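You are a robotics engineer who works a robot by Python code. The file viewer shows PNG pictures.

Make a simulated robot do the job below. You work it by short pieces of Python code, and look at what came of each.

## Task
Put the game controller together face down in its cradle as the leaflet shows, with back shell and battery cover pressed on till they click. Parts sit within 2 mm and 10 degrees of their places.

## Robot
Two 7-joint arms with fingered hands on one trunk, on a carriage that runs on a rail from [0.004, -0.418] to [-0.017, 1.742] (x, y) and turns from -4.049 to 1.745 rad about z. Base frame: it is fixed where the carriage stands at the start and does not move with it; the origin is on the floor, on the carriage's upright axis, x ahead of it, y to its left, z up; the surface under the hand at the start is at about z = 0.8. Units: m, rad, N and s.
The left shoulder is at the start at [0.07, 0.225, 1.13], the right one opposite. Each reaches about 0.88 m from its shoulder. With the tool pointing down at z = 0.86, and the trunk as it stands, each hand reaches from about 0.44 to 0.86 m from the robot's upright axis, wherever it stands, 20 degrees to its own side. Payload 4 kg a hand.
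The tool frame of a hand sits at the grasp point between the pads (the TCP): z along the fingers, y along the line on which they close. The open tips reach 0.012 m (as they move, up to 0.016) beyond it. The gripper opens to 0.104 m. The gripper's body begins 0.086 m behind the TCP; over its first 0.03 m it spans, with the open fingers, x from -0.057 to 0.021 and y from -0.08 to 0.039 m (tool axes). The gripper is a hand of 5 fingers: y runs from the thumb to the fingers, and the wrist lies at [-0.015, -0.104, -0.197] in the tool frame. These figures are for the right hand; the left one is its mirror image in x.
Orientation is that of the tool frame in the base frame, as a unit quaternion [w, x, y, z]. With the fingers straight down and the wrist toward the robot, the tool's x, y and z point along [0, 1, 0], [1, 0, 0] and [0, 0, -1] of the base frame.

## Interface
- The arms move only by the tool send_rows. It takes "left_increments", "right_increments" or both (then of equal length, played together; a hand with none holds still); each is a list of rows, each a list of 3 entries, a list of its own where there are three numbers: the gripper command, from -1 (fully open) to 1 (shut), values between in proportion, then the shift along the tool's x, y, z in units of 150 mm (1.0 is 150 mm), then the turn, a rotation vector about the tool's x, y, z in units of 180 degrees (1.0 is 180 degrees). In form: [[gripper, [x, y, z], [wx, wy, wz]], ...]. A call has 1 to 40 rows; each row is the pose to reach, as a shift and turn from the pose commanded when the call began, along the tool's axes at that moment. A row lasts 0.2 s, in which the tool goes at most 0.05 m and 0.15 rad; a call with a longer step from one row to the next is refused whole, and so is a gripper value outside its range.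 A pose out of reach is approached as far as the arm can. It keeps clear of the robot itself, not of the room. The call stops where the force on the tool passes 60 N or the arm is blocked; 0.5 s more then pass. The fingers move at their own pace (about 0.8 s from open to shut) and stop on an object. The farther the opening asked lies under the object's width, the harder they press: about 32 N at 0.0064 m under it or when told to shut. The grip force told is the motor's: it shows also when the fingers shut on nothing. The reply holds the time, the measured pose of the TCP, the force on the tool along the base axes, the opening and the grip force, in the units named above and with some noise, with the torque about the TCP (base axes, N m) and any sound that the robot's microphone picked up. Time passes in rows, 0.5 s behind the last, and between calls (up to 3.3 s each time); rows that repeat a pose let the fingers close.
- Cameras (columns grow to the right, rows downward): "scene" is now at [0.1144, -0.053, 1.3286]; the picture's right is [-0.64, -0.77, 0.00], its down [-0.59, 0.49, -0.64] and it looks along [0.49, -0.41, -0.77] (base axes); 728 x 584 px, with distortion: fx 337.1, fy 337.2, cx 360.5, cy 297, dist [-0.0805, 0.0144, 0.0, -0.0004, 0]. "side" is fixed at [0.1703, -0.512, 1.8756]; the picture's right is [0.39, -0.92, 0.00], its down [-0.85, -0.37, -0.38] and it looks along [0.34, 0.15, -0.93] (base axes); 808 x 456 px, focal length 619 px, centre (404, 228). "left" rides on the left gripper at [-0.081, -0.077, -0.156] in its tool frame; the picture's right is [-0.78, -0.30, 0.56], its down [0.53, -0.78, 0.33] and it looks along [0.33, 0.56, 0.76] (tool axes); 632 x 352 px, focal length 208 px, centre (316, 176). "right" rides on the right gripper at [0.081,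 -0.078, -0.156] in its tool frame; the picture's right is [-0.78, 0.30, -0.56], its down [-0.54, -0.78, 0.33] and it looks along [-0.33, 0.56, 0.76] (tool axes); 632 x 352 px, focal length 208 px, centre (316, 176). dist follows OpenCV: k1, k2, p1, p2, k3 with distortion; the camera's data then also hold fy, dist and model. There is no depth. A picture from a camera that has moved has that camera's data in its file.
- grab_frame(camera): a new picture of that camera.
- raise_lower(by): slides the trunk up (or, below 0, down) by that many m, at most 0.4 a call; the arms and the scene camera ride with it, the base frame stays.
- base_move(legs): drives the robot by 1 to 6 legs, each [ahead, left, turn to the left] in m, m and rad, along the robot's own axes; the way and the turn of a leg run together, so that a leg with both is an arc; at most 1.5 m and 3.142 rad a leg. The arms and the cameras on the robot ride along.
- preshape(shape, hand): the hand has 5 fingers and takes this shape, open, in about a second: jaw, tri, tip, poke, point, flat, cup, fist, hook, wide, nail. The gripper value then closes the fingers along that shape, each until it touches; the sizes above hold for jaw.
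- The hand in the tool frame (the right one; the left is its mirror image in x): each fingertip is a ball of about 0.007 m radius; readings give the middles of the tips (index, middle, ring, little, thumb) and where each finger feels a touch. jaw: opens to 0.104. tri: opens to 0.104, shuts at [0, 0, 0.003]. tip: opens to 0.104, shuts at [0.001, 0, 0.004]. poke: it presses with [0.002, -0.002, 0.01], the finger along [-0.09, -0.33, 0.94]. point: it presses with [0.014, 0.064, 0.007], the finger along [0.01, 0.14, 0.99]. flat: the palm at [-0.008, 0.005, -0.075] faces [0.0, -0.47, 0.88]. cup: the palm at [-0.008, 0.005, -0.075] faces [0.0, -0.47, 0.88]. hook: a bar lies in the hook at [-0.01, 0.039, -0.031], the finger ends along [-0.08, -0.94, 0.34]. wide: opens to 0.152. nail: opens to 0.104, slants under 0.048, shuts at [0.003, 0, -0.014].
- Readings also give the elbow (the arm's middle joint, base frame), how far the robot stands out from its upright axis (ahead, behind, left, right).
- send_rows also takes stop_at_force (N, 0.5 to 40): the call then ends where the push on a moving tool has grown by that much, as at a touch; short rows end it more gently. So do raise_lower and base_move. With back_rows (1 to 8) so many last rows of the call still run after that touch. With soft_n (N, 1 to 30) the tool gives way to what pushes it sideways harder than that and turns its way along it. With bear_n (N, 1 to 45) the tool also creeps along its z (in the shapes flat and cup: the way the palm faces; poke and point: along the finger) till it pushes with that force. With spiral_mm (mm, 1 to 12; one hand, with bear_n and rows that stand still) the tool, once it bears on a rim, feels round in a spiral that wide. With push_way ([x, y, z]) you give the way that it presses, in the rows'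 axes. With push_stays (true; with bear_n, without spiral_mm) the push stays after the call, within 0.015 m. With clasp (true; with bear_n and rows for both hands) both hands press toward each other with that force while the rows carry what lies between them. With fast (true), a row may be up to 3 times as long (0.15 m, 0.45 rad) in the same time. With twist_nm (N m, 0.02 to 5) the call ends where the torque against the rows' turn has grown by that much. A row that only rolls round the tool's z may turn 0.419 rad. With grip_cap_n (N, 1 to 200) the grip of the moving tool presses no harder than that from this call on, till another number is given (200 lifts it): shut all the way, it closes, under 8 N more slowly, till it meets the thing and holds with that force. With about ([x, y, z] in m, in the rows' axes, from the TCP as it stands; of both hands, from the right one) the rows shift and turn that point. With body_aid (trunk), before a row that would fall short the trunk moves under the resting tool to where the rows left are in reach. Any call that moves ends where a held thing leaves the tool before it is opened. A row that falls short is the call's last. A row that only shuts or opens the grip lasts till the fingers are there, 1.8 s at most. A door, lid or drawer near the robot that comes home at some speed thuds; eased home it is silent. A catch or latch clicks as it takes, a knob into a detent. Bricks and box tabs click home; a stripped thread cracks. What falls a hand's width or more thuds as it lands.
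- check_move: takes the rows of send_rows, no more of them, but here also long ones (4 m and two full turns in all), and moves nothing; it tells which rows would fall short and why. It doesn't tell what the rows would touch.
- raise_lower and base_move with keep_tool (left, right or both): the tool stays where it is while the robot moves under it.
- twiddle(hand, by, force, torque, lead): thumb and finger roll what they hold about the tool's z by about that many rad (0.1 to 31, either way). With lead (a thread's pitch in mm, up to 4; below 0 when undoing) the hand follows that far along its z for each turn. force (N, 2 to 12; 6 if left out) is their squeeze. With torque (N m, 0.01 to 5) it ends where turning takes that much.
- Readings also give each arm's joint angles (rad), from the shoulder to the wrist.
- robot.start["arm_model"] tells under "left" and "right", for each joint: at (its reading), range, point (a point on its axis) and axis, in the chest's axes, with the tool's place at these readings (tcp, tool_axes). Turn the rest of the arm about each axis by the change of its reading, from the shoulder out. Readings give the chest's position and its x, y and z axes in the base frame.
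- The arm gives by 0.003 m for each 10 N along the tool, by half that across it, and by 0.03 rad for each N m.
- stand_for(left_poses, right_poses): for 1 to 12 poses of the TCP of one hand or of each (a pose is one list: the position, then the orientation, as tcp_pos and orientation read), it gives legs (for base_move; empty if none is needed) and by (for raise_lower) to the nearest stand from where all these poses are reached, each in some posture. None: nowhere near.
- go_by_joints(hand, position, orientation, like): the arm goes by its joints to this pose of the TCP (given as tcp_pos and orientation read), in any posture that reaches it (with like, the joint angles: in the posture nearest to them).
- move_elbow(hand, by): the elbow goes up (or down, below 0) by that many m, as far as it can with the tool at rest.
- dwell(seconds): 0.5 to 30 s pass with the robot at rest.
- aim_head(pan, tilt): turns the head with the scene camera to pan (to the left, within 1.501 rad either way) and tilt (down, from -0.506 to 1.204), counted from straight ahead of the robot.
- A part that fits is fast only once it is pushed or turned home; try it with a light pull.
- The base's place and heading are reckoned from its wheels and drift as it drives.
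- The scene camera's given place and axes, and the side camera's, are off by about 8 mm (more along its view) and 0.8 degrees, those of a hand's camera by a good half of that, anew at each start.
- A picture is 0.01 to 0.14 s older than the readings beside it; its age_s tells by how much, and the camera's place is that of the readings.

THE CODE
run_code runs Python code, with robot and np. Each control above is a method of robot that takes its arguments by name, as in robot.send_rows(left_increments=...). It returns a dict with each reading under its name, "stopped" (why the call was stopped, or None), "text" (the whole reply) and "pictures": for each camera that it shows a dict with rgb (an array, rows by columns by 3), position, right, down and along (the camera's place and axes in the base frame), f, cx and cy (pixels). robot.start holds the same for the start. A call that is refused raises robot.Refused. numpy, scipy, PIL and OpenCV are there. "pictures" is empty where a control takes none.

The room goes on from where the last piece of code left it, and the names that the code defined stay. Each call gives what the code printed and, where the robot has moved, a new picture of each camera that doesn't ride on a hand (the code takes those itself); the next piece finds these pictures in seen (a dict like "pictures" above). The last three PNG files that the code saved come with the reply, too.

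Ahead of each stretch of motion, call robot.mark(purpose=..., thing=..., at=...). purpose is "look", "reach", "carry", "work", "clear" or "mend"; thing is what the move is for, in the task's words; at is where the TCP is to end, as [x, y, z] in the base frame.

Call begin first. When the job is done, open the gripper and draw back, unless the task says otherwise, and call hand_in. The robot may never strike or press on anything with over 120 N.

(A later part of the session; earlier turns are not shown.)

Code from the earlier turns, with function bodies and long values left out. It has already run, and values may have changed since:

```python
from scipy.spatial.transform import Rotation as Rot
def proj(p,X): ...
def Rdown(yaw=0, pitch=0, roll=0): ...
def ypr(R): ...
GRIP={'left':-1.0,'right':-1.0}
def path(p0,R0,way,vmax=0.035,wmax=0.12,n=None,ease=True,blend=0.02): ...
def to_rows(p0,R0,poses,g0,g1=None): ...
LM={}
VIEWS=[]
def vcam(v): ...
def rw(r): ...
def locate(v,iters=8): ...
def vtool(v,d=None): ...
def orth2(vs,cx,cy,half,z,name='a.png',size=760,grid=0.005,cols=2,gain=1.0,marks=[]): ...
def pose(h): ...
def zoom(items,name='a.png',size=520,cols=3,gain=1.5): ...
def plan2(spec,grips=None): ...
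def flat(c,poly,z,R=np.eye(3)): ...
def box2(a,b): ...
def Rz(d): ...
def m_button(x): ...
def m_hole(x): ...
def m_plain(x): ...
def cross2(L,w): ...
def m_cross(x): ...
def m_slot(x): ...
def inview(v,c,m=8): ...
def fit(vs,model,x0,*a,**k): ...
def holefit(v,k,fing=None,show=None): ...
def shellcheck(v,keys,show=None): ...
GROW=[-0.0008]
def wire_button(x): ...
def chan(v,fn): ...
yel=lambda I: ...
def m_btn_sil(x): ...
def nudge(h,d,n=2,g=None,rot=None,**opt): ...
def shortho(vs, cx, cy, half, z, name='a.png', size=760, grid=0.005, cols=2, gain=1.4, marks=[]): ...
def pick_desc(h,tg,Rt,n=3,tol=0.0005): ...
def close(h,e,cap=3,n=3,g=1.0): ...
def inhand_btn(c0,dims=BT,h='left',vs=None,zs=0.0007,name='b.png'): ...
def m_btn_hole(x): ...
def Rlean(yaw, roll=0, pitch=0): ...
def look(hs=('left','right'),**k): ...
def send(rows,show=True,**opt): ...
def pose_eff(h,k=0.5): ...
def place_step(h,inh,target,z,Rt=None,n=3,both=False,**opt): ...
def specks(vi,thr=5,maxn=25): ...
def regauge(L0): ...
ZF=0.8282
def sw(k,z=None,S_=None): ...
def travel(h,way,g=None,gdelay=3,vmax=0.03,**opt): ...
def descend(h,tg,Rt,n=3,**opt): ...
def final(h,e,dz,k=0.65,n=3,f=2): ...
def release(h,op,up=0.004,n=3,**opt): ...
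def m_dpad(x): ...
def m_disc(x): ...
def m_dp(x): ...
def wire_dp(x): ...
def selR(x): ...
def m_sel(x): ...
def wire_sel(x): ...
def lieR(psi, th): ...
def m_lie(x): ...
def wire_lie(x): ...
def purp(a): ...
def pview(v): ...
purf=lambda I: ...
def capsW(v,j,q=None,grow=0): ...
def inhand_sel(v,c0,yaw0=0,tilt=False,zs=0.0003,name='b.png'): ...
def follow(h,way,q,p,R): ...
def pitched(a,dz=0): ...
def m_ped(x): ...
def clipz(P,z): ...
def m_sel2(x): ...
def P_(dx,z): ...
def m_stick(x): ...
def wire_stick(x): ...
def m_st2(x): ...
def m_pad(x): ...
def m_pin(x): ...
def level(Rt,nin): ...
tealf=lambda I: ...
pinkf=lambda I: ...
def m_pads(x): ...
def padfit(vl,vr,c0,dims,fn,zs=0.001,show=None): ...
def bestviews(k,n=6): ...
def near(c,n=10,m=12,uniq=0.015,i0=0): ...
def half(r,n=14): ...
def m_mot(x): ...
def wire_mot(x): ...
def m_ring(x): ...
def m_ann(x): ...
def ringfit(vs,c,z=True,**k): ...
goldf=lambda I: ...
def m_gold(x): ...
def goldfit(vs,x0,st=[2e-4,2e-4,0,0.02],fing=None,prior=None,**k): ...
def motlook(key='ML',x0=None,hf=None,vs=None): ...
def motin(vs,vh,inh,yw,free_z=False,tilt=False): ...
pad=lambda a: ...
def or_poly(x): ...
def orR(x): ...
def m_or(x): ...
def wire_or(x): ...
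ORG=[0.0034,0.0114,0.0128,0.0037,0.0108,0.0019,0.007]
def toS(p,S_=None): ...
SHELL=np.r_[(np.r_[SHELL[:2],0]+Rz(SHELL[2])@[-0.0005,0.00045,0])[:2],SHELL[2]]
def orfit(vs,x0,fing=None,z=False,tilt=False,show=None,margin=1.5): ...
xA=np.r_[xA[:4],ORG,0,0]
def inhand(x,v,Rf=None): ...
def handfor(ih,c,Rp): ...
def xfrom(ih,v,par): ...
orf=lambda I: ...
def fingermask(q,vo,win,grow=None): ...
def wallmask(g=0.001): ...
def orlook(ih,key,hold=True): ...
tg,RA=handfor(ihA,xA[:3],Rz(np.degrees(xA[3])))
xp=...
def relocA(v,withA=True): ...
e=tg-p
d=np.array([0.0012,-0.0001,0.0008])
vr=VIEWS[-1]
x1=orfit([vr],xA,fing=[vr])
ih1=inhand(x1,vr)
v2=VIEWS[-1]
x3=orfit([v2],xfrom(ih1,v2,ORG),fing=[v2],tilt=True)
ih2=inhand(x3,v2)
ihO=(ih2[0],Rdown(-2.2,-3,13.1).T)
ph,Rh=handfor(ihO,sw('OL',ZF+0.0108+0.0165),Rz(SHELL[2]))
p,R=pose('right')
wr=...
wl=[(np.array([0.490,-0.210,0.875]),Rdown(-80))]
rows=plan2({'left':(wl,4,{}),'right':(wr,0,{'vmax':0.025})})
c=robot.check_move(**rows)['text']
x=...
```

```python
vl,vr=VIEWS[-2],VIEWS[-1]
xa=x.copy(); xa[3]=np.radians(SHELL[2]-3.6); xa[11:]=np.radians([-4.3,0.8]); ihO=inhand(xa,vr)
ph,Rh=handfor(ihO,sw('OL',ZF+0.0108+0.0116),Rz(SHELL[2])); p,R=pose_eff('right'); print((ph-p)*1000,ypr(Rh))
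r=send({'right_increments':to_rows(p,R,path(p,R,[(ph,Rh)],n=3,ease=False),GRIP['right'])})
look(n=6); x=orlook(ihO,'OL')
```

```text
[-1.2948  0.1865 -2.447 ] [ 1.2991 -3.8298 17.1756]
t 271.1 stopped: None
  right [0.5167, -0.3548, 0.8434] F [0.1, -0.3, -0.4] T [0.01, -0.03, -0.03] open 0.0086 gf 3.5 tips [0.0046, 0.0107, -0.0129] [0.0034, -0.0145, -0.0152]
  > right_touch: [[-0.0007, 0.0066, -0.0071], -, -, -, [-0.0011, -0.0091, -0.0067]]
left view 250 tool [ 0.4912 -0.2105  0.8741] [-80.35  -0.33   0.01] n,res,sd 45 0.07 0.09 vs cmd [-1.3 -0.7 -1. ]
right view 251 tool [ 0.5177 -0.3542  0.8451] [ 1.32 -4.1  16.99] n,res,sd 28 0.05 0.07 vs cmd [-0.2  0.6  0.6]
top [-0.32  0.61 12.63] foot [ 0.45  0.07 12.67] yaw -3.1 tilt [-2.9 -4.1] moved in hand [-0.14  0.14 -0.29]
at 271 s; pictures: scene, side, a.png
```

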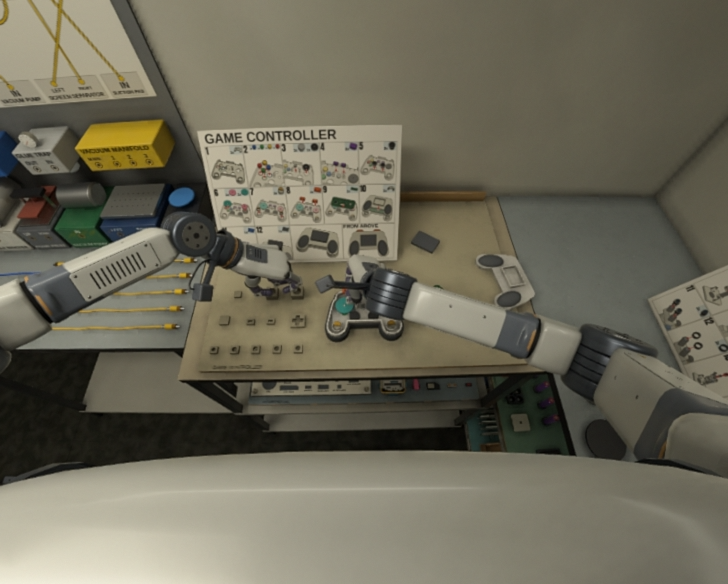

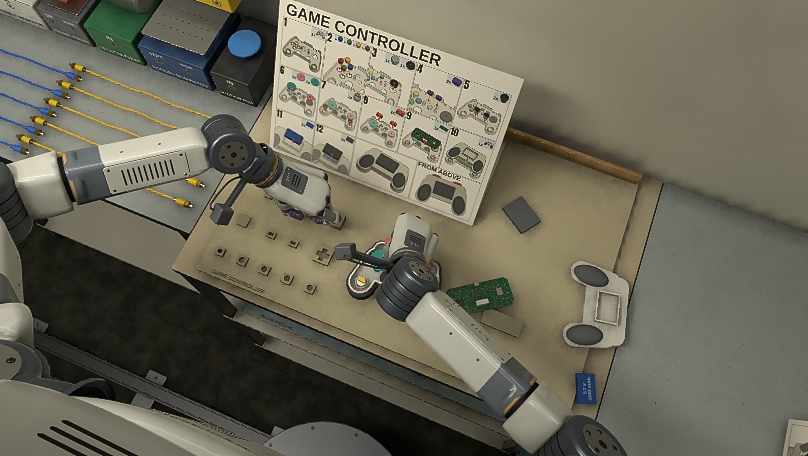

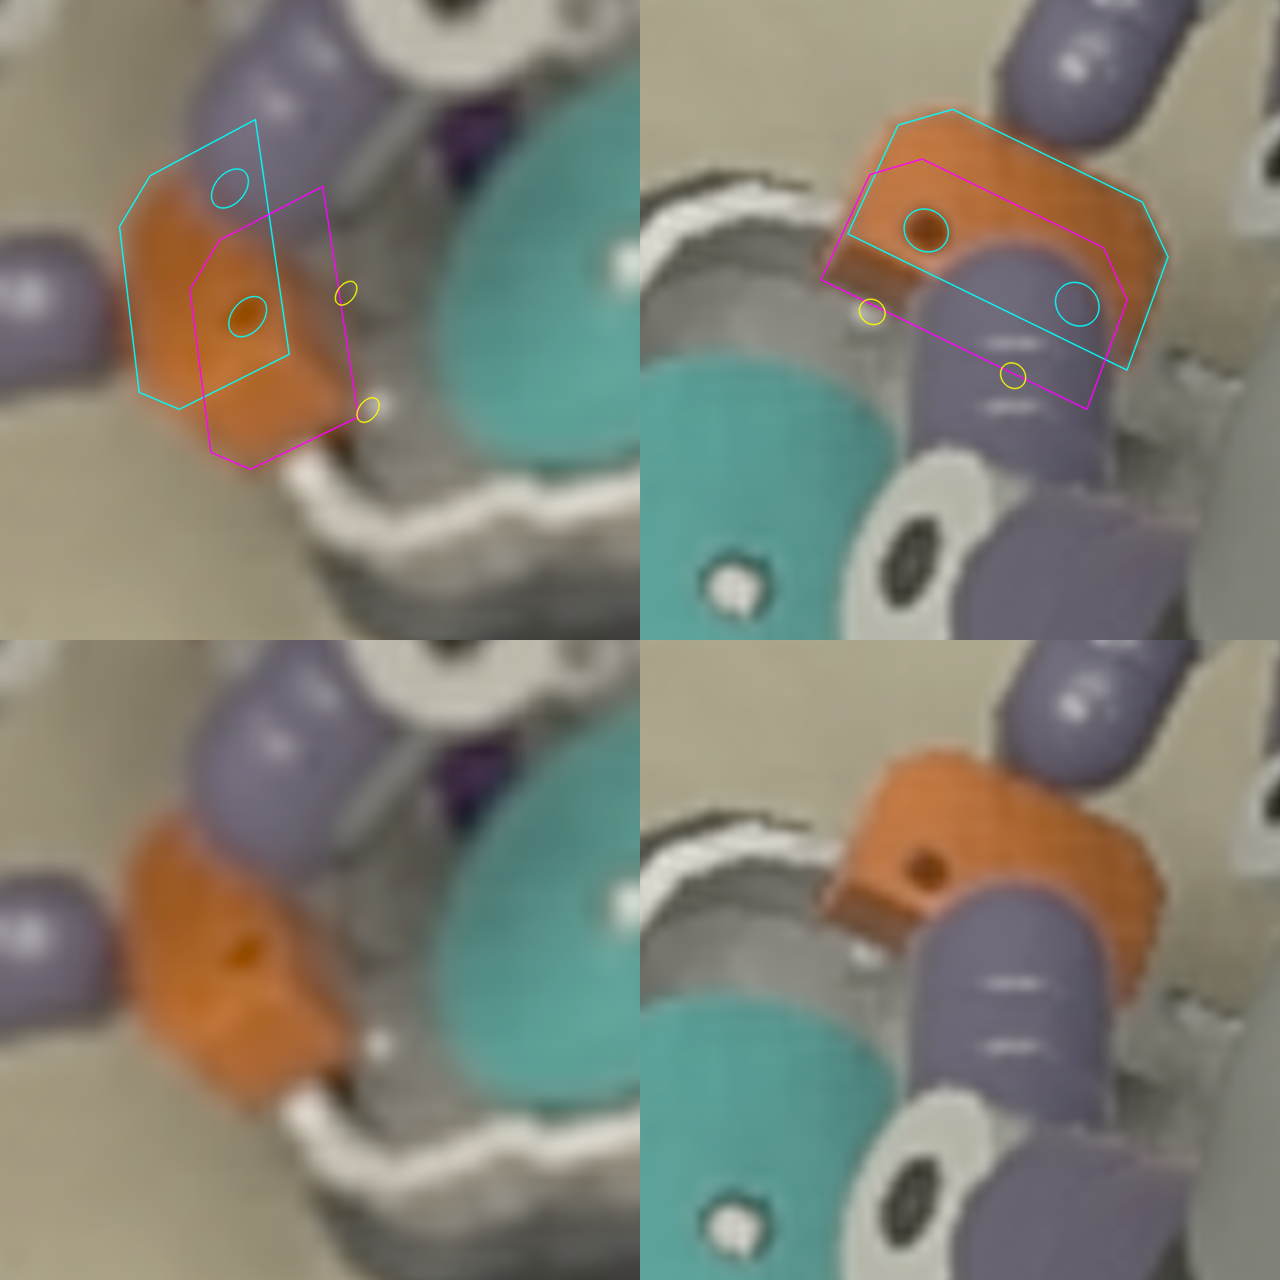

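```python
vl,vr=VIEWS[-2],VIEWS[-1]; ihn=inhand(x,vr)
its=[]
for i in (247,249,251):
    v=VIEWS[i]; xx=xfrom(ihn,v,ORG); its.append((v,xx[:3],0.018,wire_or(xx)))
zoom(its+[(a,b,c,[]) for a,b,c,d in its],'a.png',size=600,cols=3)
for i,j in ((248,249),(250,251)):
  for g in (-0.0005,0.001):
    GROW[0]=g
    y=fit([VIEWS[i],VIEWS[j]],m_or,xfrom(ihn,VIEWS[j],ORG),[2e-4,2e-4,2e-4,0.02]+[0]*7+[0.01]*2,fing=[VIEWS[j]],iters=25,margin=1.5,verbose=False)
    a=inhand(y,VIEWS[j]); print(j,g,(a[0]*1000).round(2),ypr(a[1].T).round(1))
GROW[0]=0.0005
```

```text
249 -0.0005 [ 1.64 -5.97 -7.46] [ 1.5 -4.5 18.3]
249 0.001 [ 1.75 -6.05 -7.53] [ 2.6 -3.1 19.3]
251 -0.0005 [ 1.59 -5.94 -7.09] [ 3.8 -0.7 20.4]
251 0.001 [ 1.57 -5.95 -7.04] [ 3.8 -1.1 20.4]
at 271 s; pictures: a.png
```

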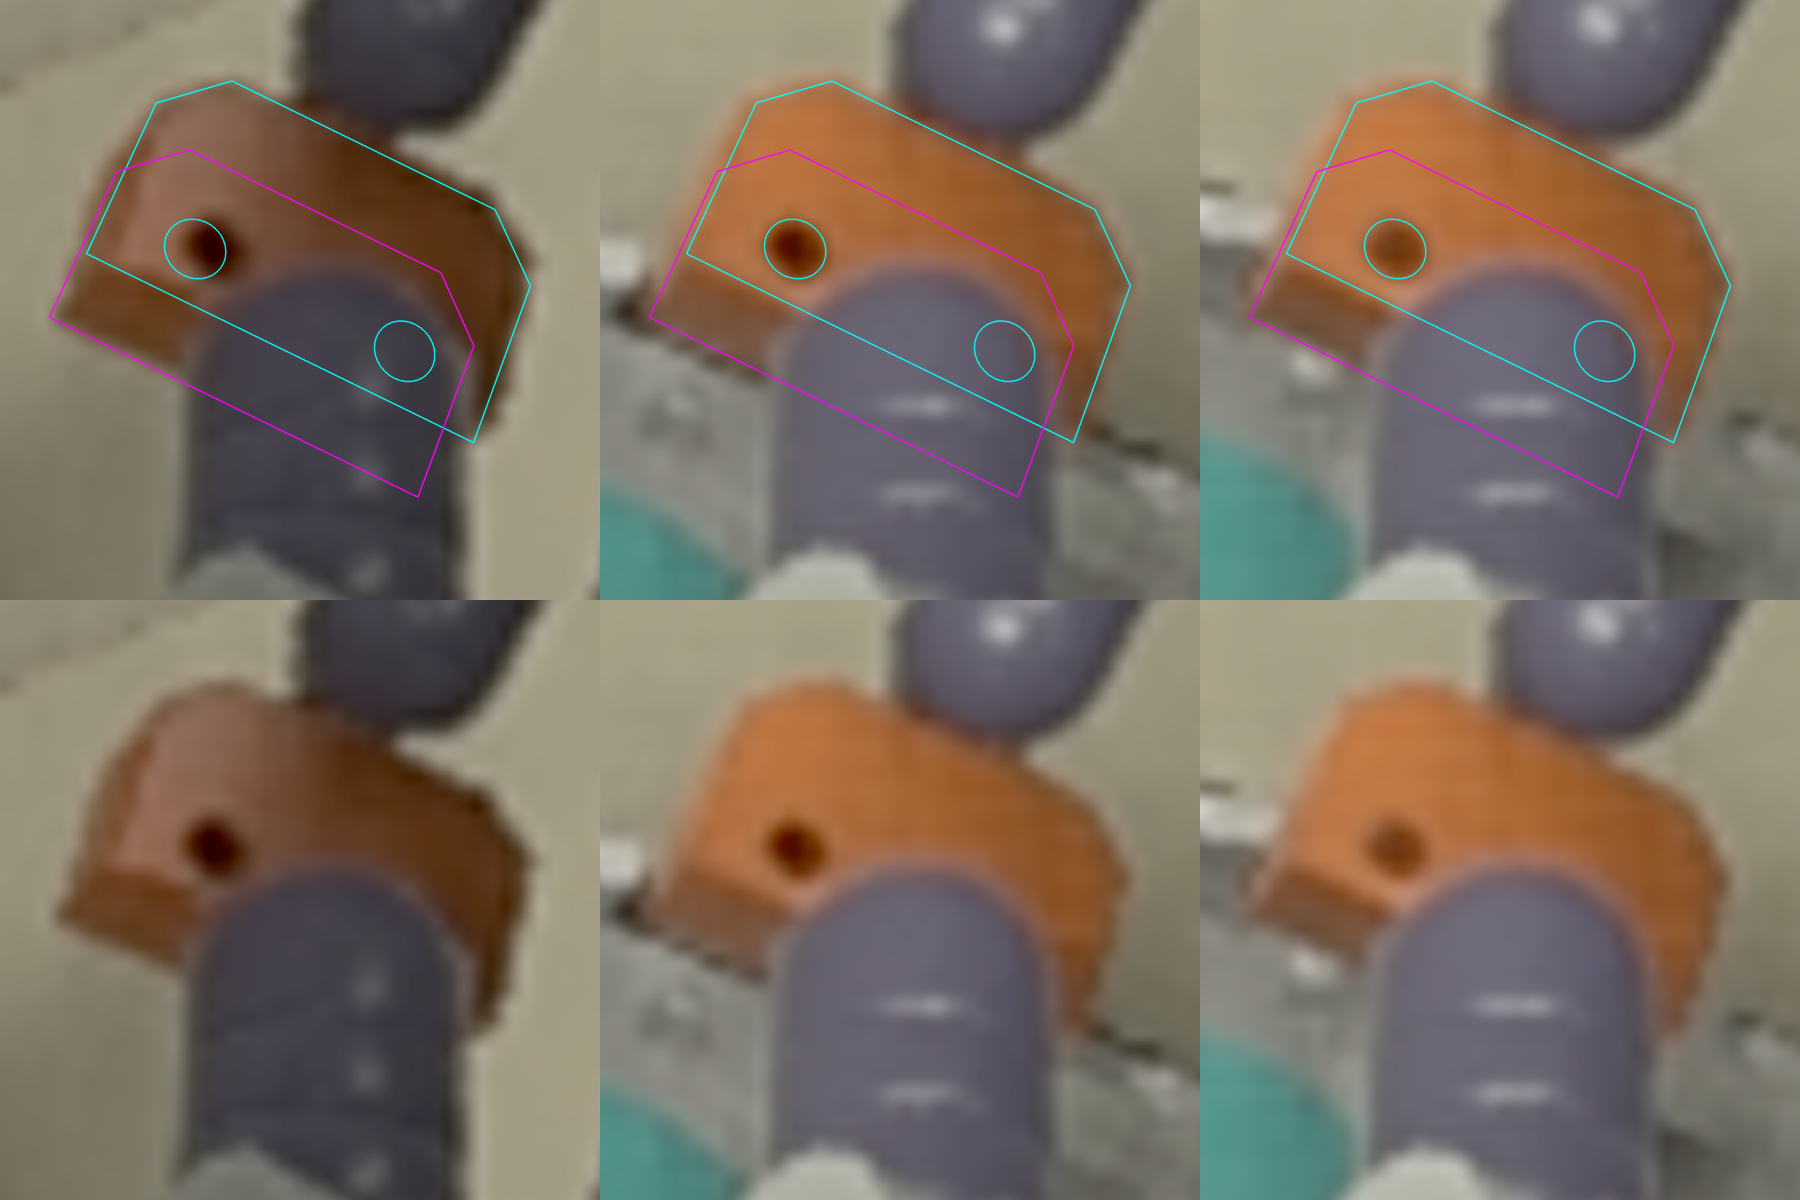

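```python
ihO=(np.array([1.62,-5.97,-7.25])*1e-3,Rdown(3.1,-2.2,19.3).T)
xa=xfrom(ihO,vr,ORG); print('foot now',(xa[:3]+orR(xa)@[0,0,-0.0108]-sw('OL'))*1000)
Rp=Rot.from_euler('x',-1,degrees=True).as_matrix()@Rz(SHELL[2])
ph,Rh=handfor(ihO,sw('OL',ZF+0.0073)+Rp@[0,0,0.0108],Rp); p,R=pose_eff('right'); print((ph-p)*1000,ypr(Rh))
r=send({'right_increments':to_rows(p,R,[(np.r_[ph[:2],p[2]-0.0007],Rh),(np.r_[ph[:2],(p[2]+ph[2])/2],Rh),(ph,Rh)],GRIP['right'])},stop_at_force=1.2)
look(n=6)
def wallmask(g=0.001,key=None):
    return {'hull':np.array([sw((xx,yy),zz) for xx in (0.029-g,0.0335+g) for yy in (0.0455-g,0.055+g) for zz in (ZF,0.839+g)])}
x=orlook(ihO,'OL')
xa=xfrom(ihO,VIEWS[-1],ORG); print('foot by hand',(xa[:3]+orR(xa)@[0,0,-0.0108]-sw('OL'))*1000)
```

```text
foot now [-0.0844  0.2056 13.0715]
[ 0.6378  0.0597 -5.3126] [ 3.6278 -2.1371 18.3013]
t 272.0 stopped: None
  right [0.5191, -0.3537, 0.8387] F [0.1, -0.6, 0.7] T [-0.01, 0.03, 0.01] open 0.0086 gf 4.0 tips [0.0046, 0.0107, -0.0129] [0.0034, -0.0145, -0.0152]
  > right_touch: [[-0.0009, 0.0061, -0.0078], -, -, -, [-0.0012, -0.0088, -0.007]]
left view 252 tool [ 0.4912 -0.2104  0.8738] [-80.3   -0.33   0.09] n,res,sd 44 0.09 0.1 vs cmd [-1.3 -0.6 -1.3]
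right view 253 tool [ 0.5192 -0.354   0.8401] [ 3.55 -1.85 18.41] n,res,sd 29 0.05 0.07 vs cmd [0.7 0.7 0.9]
top [1.51 0.39 7.81] foot [1.87 0.24 7.82] yaw 0.2 tilt [-0.8 -1.9] moved in hand [ 0.13  0.01 -0.46]
foot by hand [1.3239 0.2113 8.2693]
at 272 s; pictures: scene, side, a.png
```

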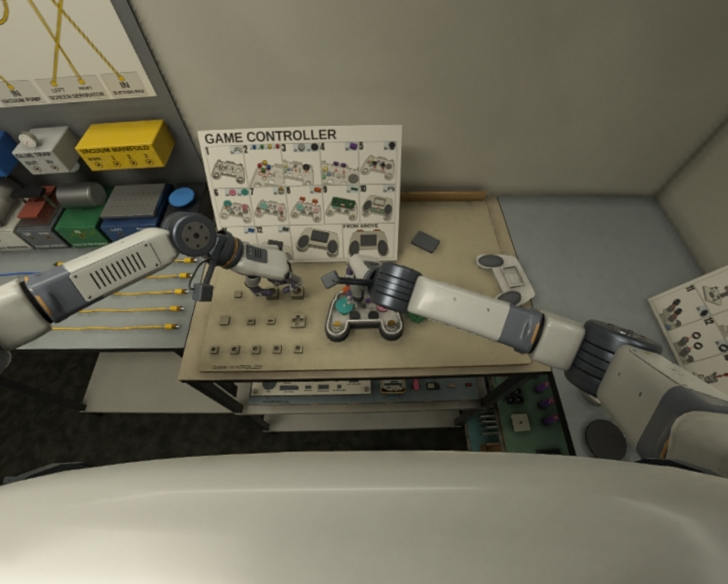

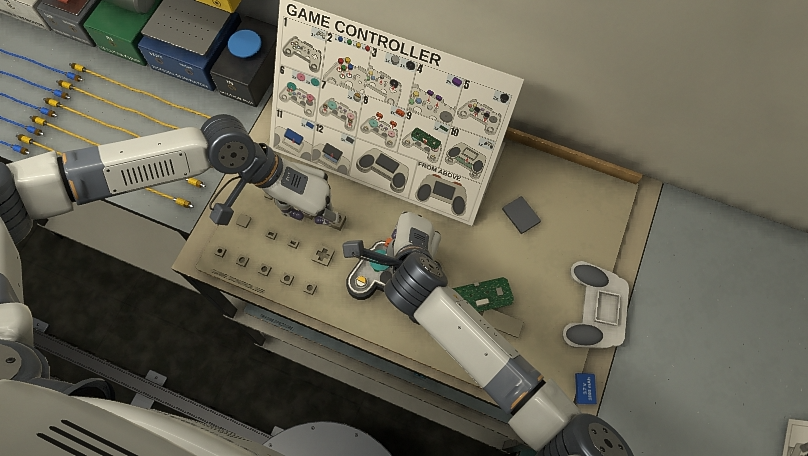

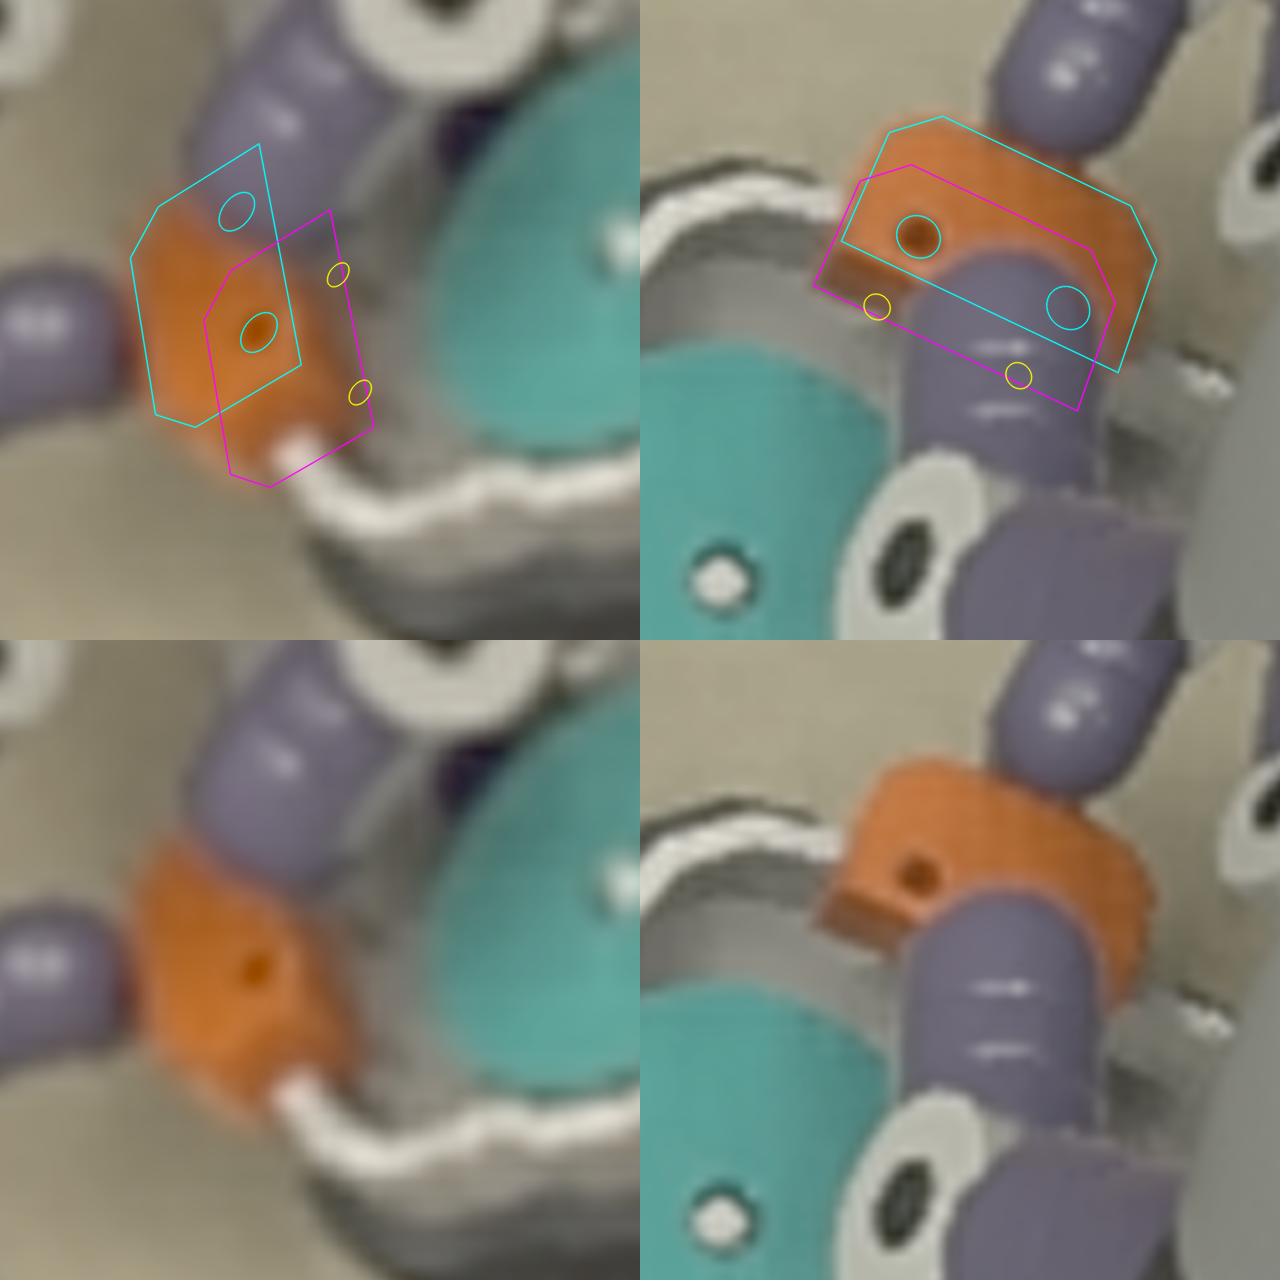

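```python
ihO=(np.array([1.62,-5.9,-7.0])*1e-3,Rdown(3.0,-1.3,19.3).T)
r=nudge('right',[-0.0011,-0.0001,-0.0007],n=2,stop_at_force=1.2)
look(n=6); x=orlook(ihO,'OL')
xa=xfrom(ihO,VIEWS[-1],ORG); f1=xa[:3]+orR(xa)@[0,0,-0.0108]-sw('OL'); f2=x[:3]+orR(x)@[0,0,-0.0108]-sw('OL'); f=(f1+f2)/2; print('foot',f1*1000,f*1000)
if np.hypot(*f[:2])<0.0008:
    p,R=pose('right'); d=np.r_[-0.6*f[:2],0]; D=f[2]-0.0005
    r=send({'right_increments':to_rows(p,R,[(p+d+[0,0,-dz*D],R) for dz in (0,0.18,0.45,0.75,1)],GRIP['right'])},stop_at_force=1.5)
    look(n=6); x=orlook(ihO,'OL')
```

```text
t 272.8 stopped: None
  right [0.5167, -0.3534, 0.8376] F [-0.5, -0.2, 0.3] T [-0.01, -0.03, -0.05] open 0.0086 gf 4.1 tips [0.0046, 0.0107, -0.0129] [0.0034, -0.0145, -0.0152]
  > right_touch: [[-0.0014, 0.0061, -0.0066], -, -, -, [-0.0002, -0.009, -0.0066]]
left view 254 tool [ 0.4913 -0.2104  0.8739] [-80.34  -0.33   0.04] n,res,sd 43 0.07 0.1 vs cmd [-1.2 -0.6 -1.2]
right view 255 tool [ 0.5182 -0.3542  0.8388] [ 3.52 -1.87 18.45] n,res,sd 28 0.05 0.07 vs cmd [0.7 0.7 0.3]
top [0.85 0.14 6.01] foot [ 1.16 -0.12  6.02] yaw 0.3 tilt [-1.4 -1.6] moved in hand [ 0.43 -0.17 -0.8 ]
foot [0.5377 0.1542 6.8073] [0.8471 0.0182 6.4123]
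at 273 s; pictures: scene, side, a.png
```

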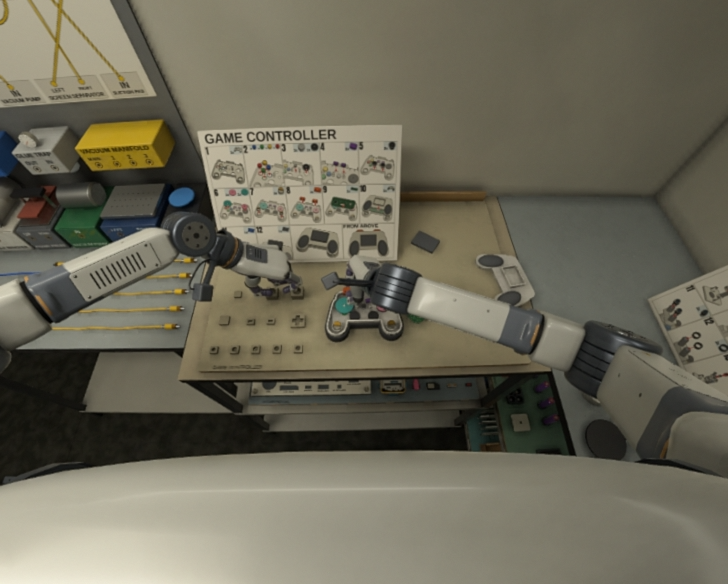

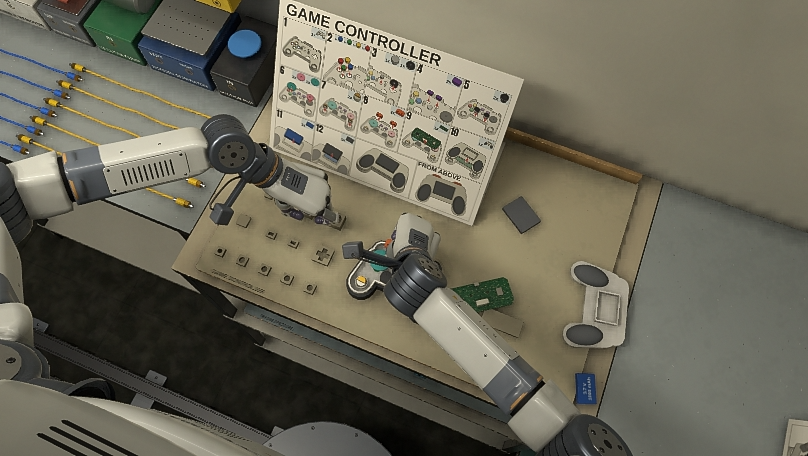

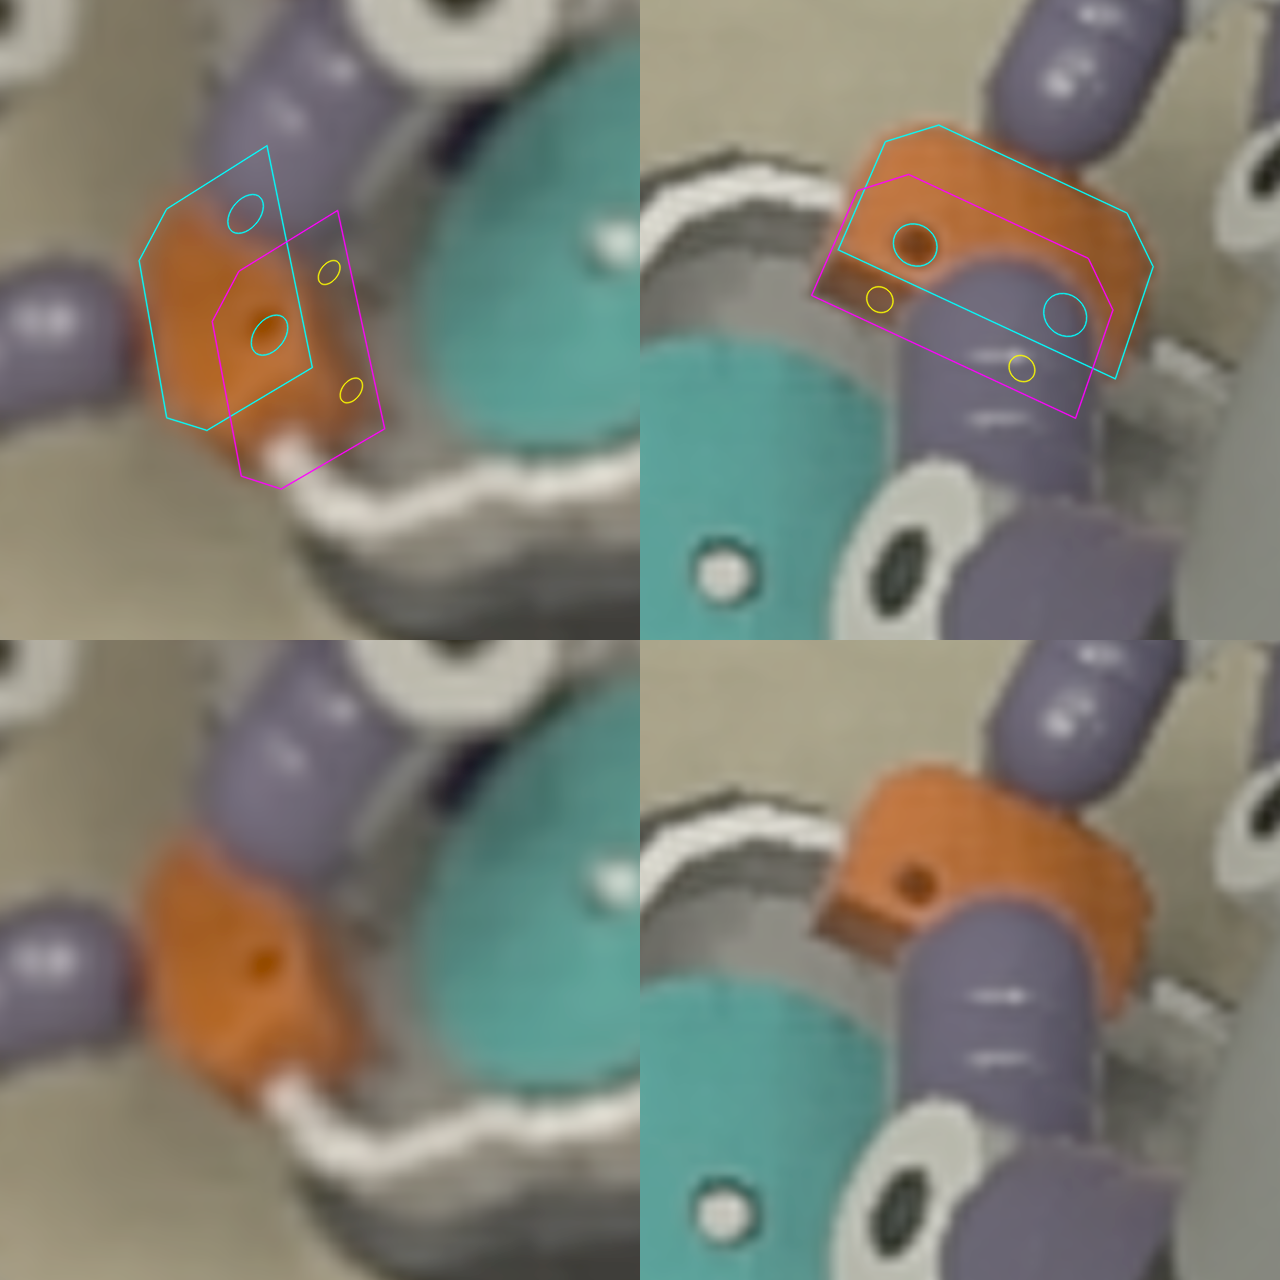

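```python
p,R=pose('right'); d=np.array([-0.0005,-0.0001,0]); D=0.0061
r=send({'right_increments':to_rows(p,R,[(p+d+[0,0,-dz*D],R) for dz in (0,0.18,0.45,0.75,1)],GRIP['right'])},stop_at_force=1.5)
look(n=6); x=orlook(ihO,'OL')
```

```text
t 274.2 stopped: None
  right [0.5166, -0.3555, 0.8313] F [0.5, 0.1, 0.5] T [0.0, 0.0, -0.03] open 0.0084 gf 4.0 tips [0.0046, 0.0107, -0.0129] [0.0034, -0.0145, -0.0152]
  > right_touch: [[0.0005, 0.0055, -0.0069], -, -, -, [-0.0013, -0.0095, -0.0065]]
left view 256 tool [ 0.4913 -0.2104  0.8739] [-80.34  -0.33   0.05] n,res,sd 46 0.08 0.1 vs cmd [-1.1 -0.6 -1.2]
right view 257 tool [ 0.5175 -0.3548  0.8327] [ 3.54 -1.87 18.47] n,res,sd 31 0.07 0.06 vs cmd [0.6 0.2 0.2]
top [-0.66 -0.35  1.08] foot [-0.39 -0.08  1.09] yaw 0.5 tilt [ 1.5 -1.4] moved in hand [-0.42 -0.02  0.46]
at 274 s; pictures: scene, side, a.png
```

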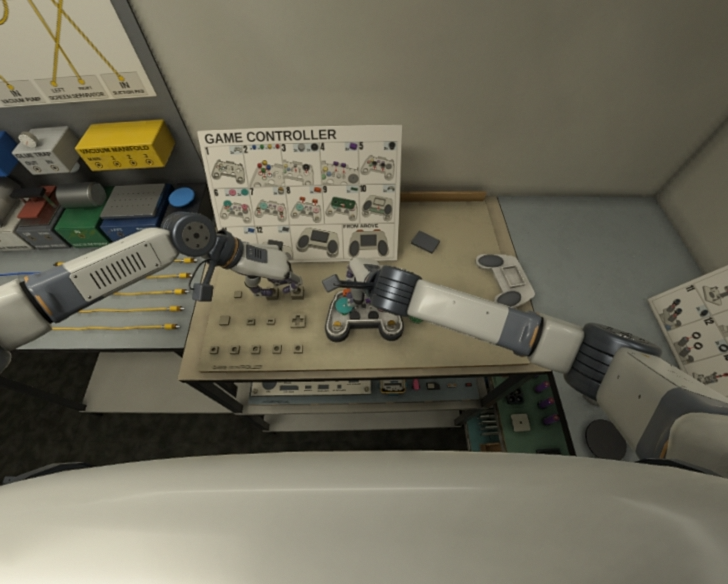

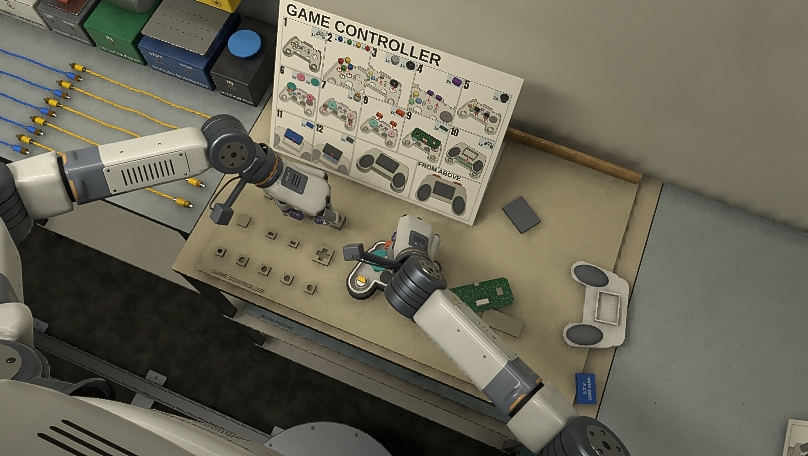

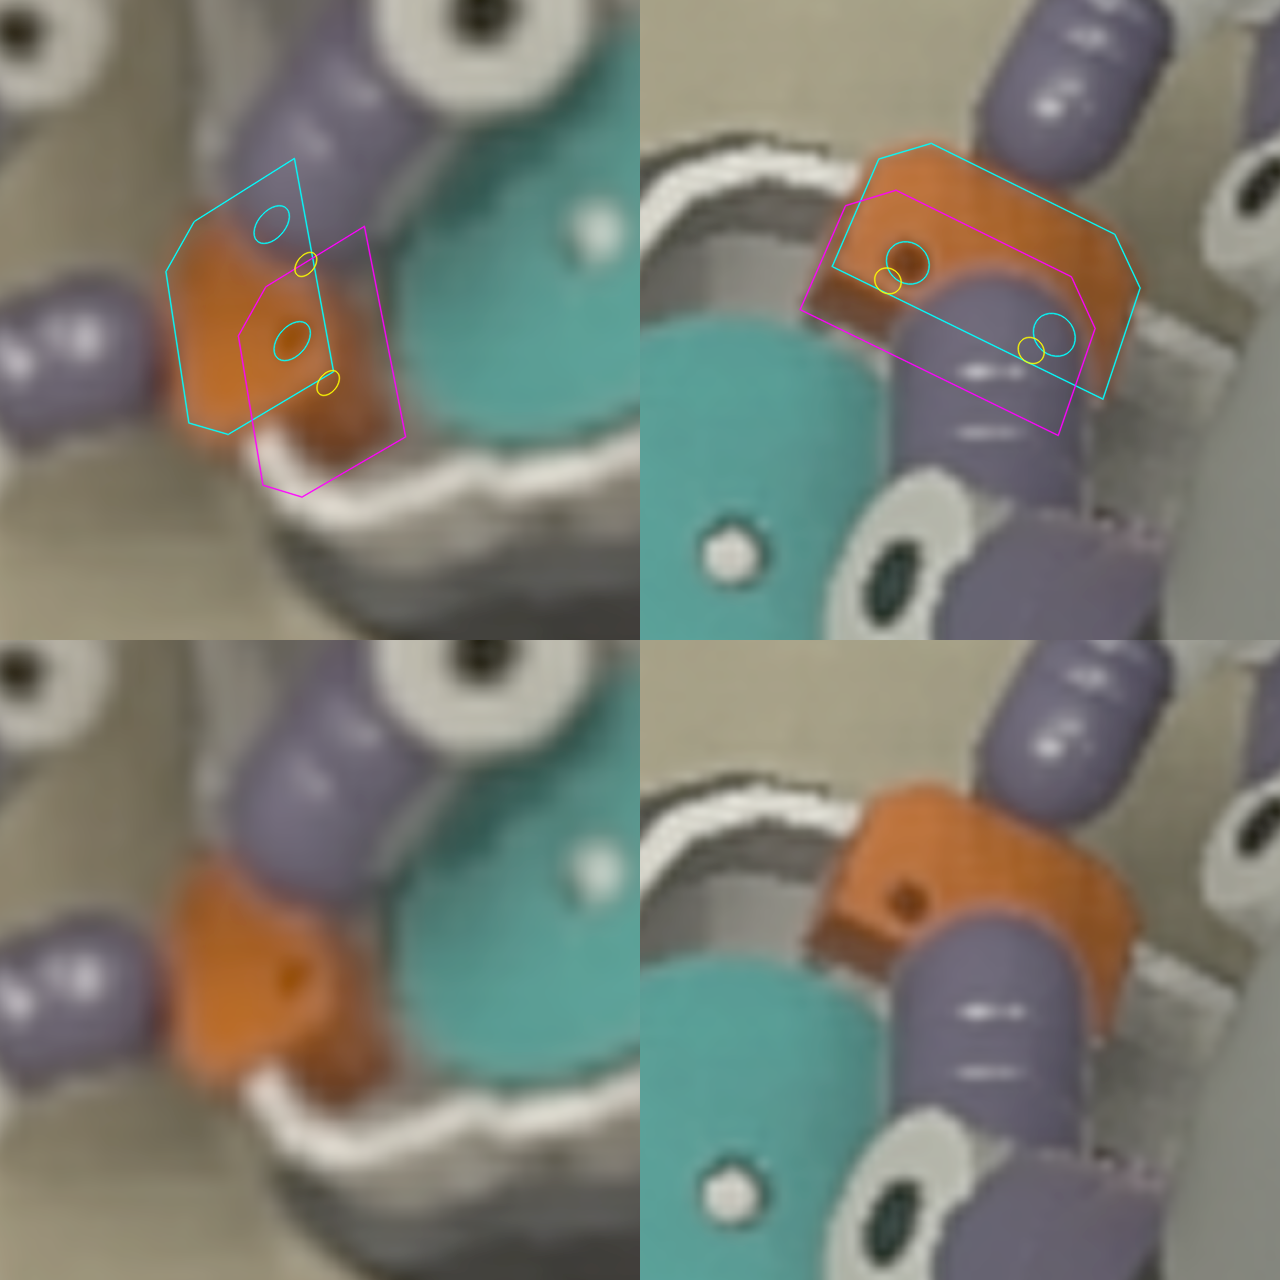

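```python
robot.mark(purpose='clear',thing='shoulder button',at=[0.5175,-0.3548,0.839])
r=release('right',0.016,up=0.006,n=3)
look(n=6)
xOL=orlook(np.r_[sw('OL',ZF+0.0108),np.radians(SHELL[2]),ORG,0,0],'OL',hold=False)
cP=np.array([0.495,-0.53,0.815]); nP=near(cP,12); print(nP)
for k in LM:
    if k[0]=='P': print(k,LM[k]['X'],LM[k].get('sd'))
orth2([VIEWS[i] for i in nP[:6]],0.50,-0.533,0.07,0.8155,'b.png',size=620,cols=3,gain=1.5,grid=0.01)
```

```text
t 275.6 stopped: None
  right [0.5175, -0.3537, 0.8369] F [-0.6, 0.5, -0.5] T [0.0, 0.03, -0.03] open 0.0172 gf 0.0 tips [0.0029, 0.0157, -0.0131] [0.0024, -0.0157, -0.0152]
left view 258 tool [ 0.4912 -0.2105  0.8738] [-80.32  -0.33   0.08] n,res,sd 43 0.09 0.1 vs cmd [-1.3 -0.7 -1.2]
right view 259 tool [ 0.5172 -0.355   0.8384] [ 3.52 -1.89 18.42] n,res,sd 30 0.06 0.06 vs cmd [ 0.3 -0.1 -0.1]
top [-0.95  0.33  0.43] foot [-0.54 -0.19  0.45] yaw -2.0 tilt [-2.8 -2.2] moved in hand [-0.95  0.33  0.43]
[220, 219, 195, 113, 97, 86, 184, 27, 241, 52, 231, 9]
P0 [ 0.4733 -0.5039  0.8162] 3.829546870889979e-05
P1 [ 0.482  -0.486   0.8134] 0.00010640593306597463
P2 [ 0.4594 -0.5039  0.8176] 3.614201815777398e-05
P3 [ 0.492  -0.5161  0.8148] 7.035115662367662e-05
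P4 [ 0.5094 -0.5414  0.8148] 0.00010623324739270669
P5 [ 0.4989 -0.5572  0.8209] 0.000557123670601096
P6 [ 0.4743 -0.5247  0.8177] 6.979431202109392e-05
P7 [ 0.5165 -0.5615  0.8179] 0.0001261017867832498
at 276 s; pictures: scene, side, a.png, b.png
```

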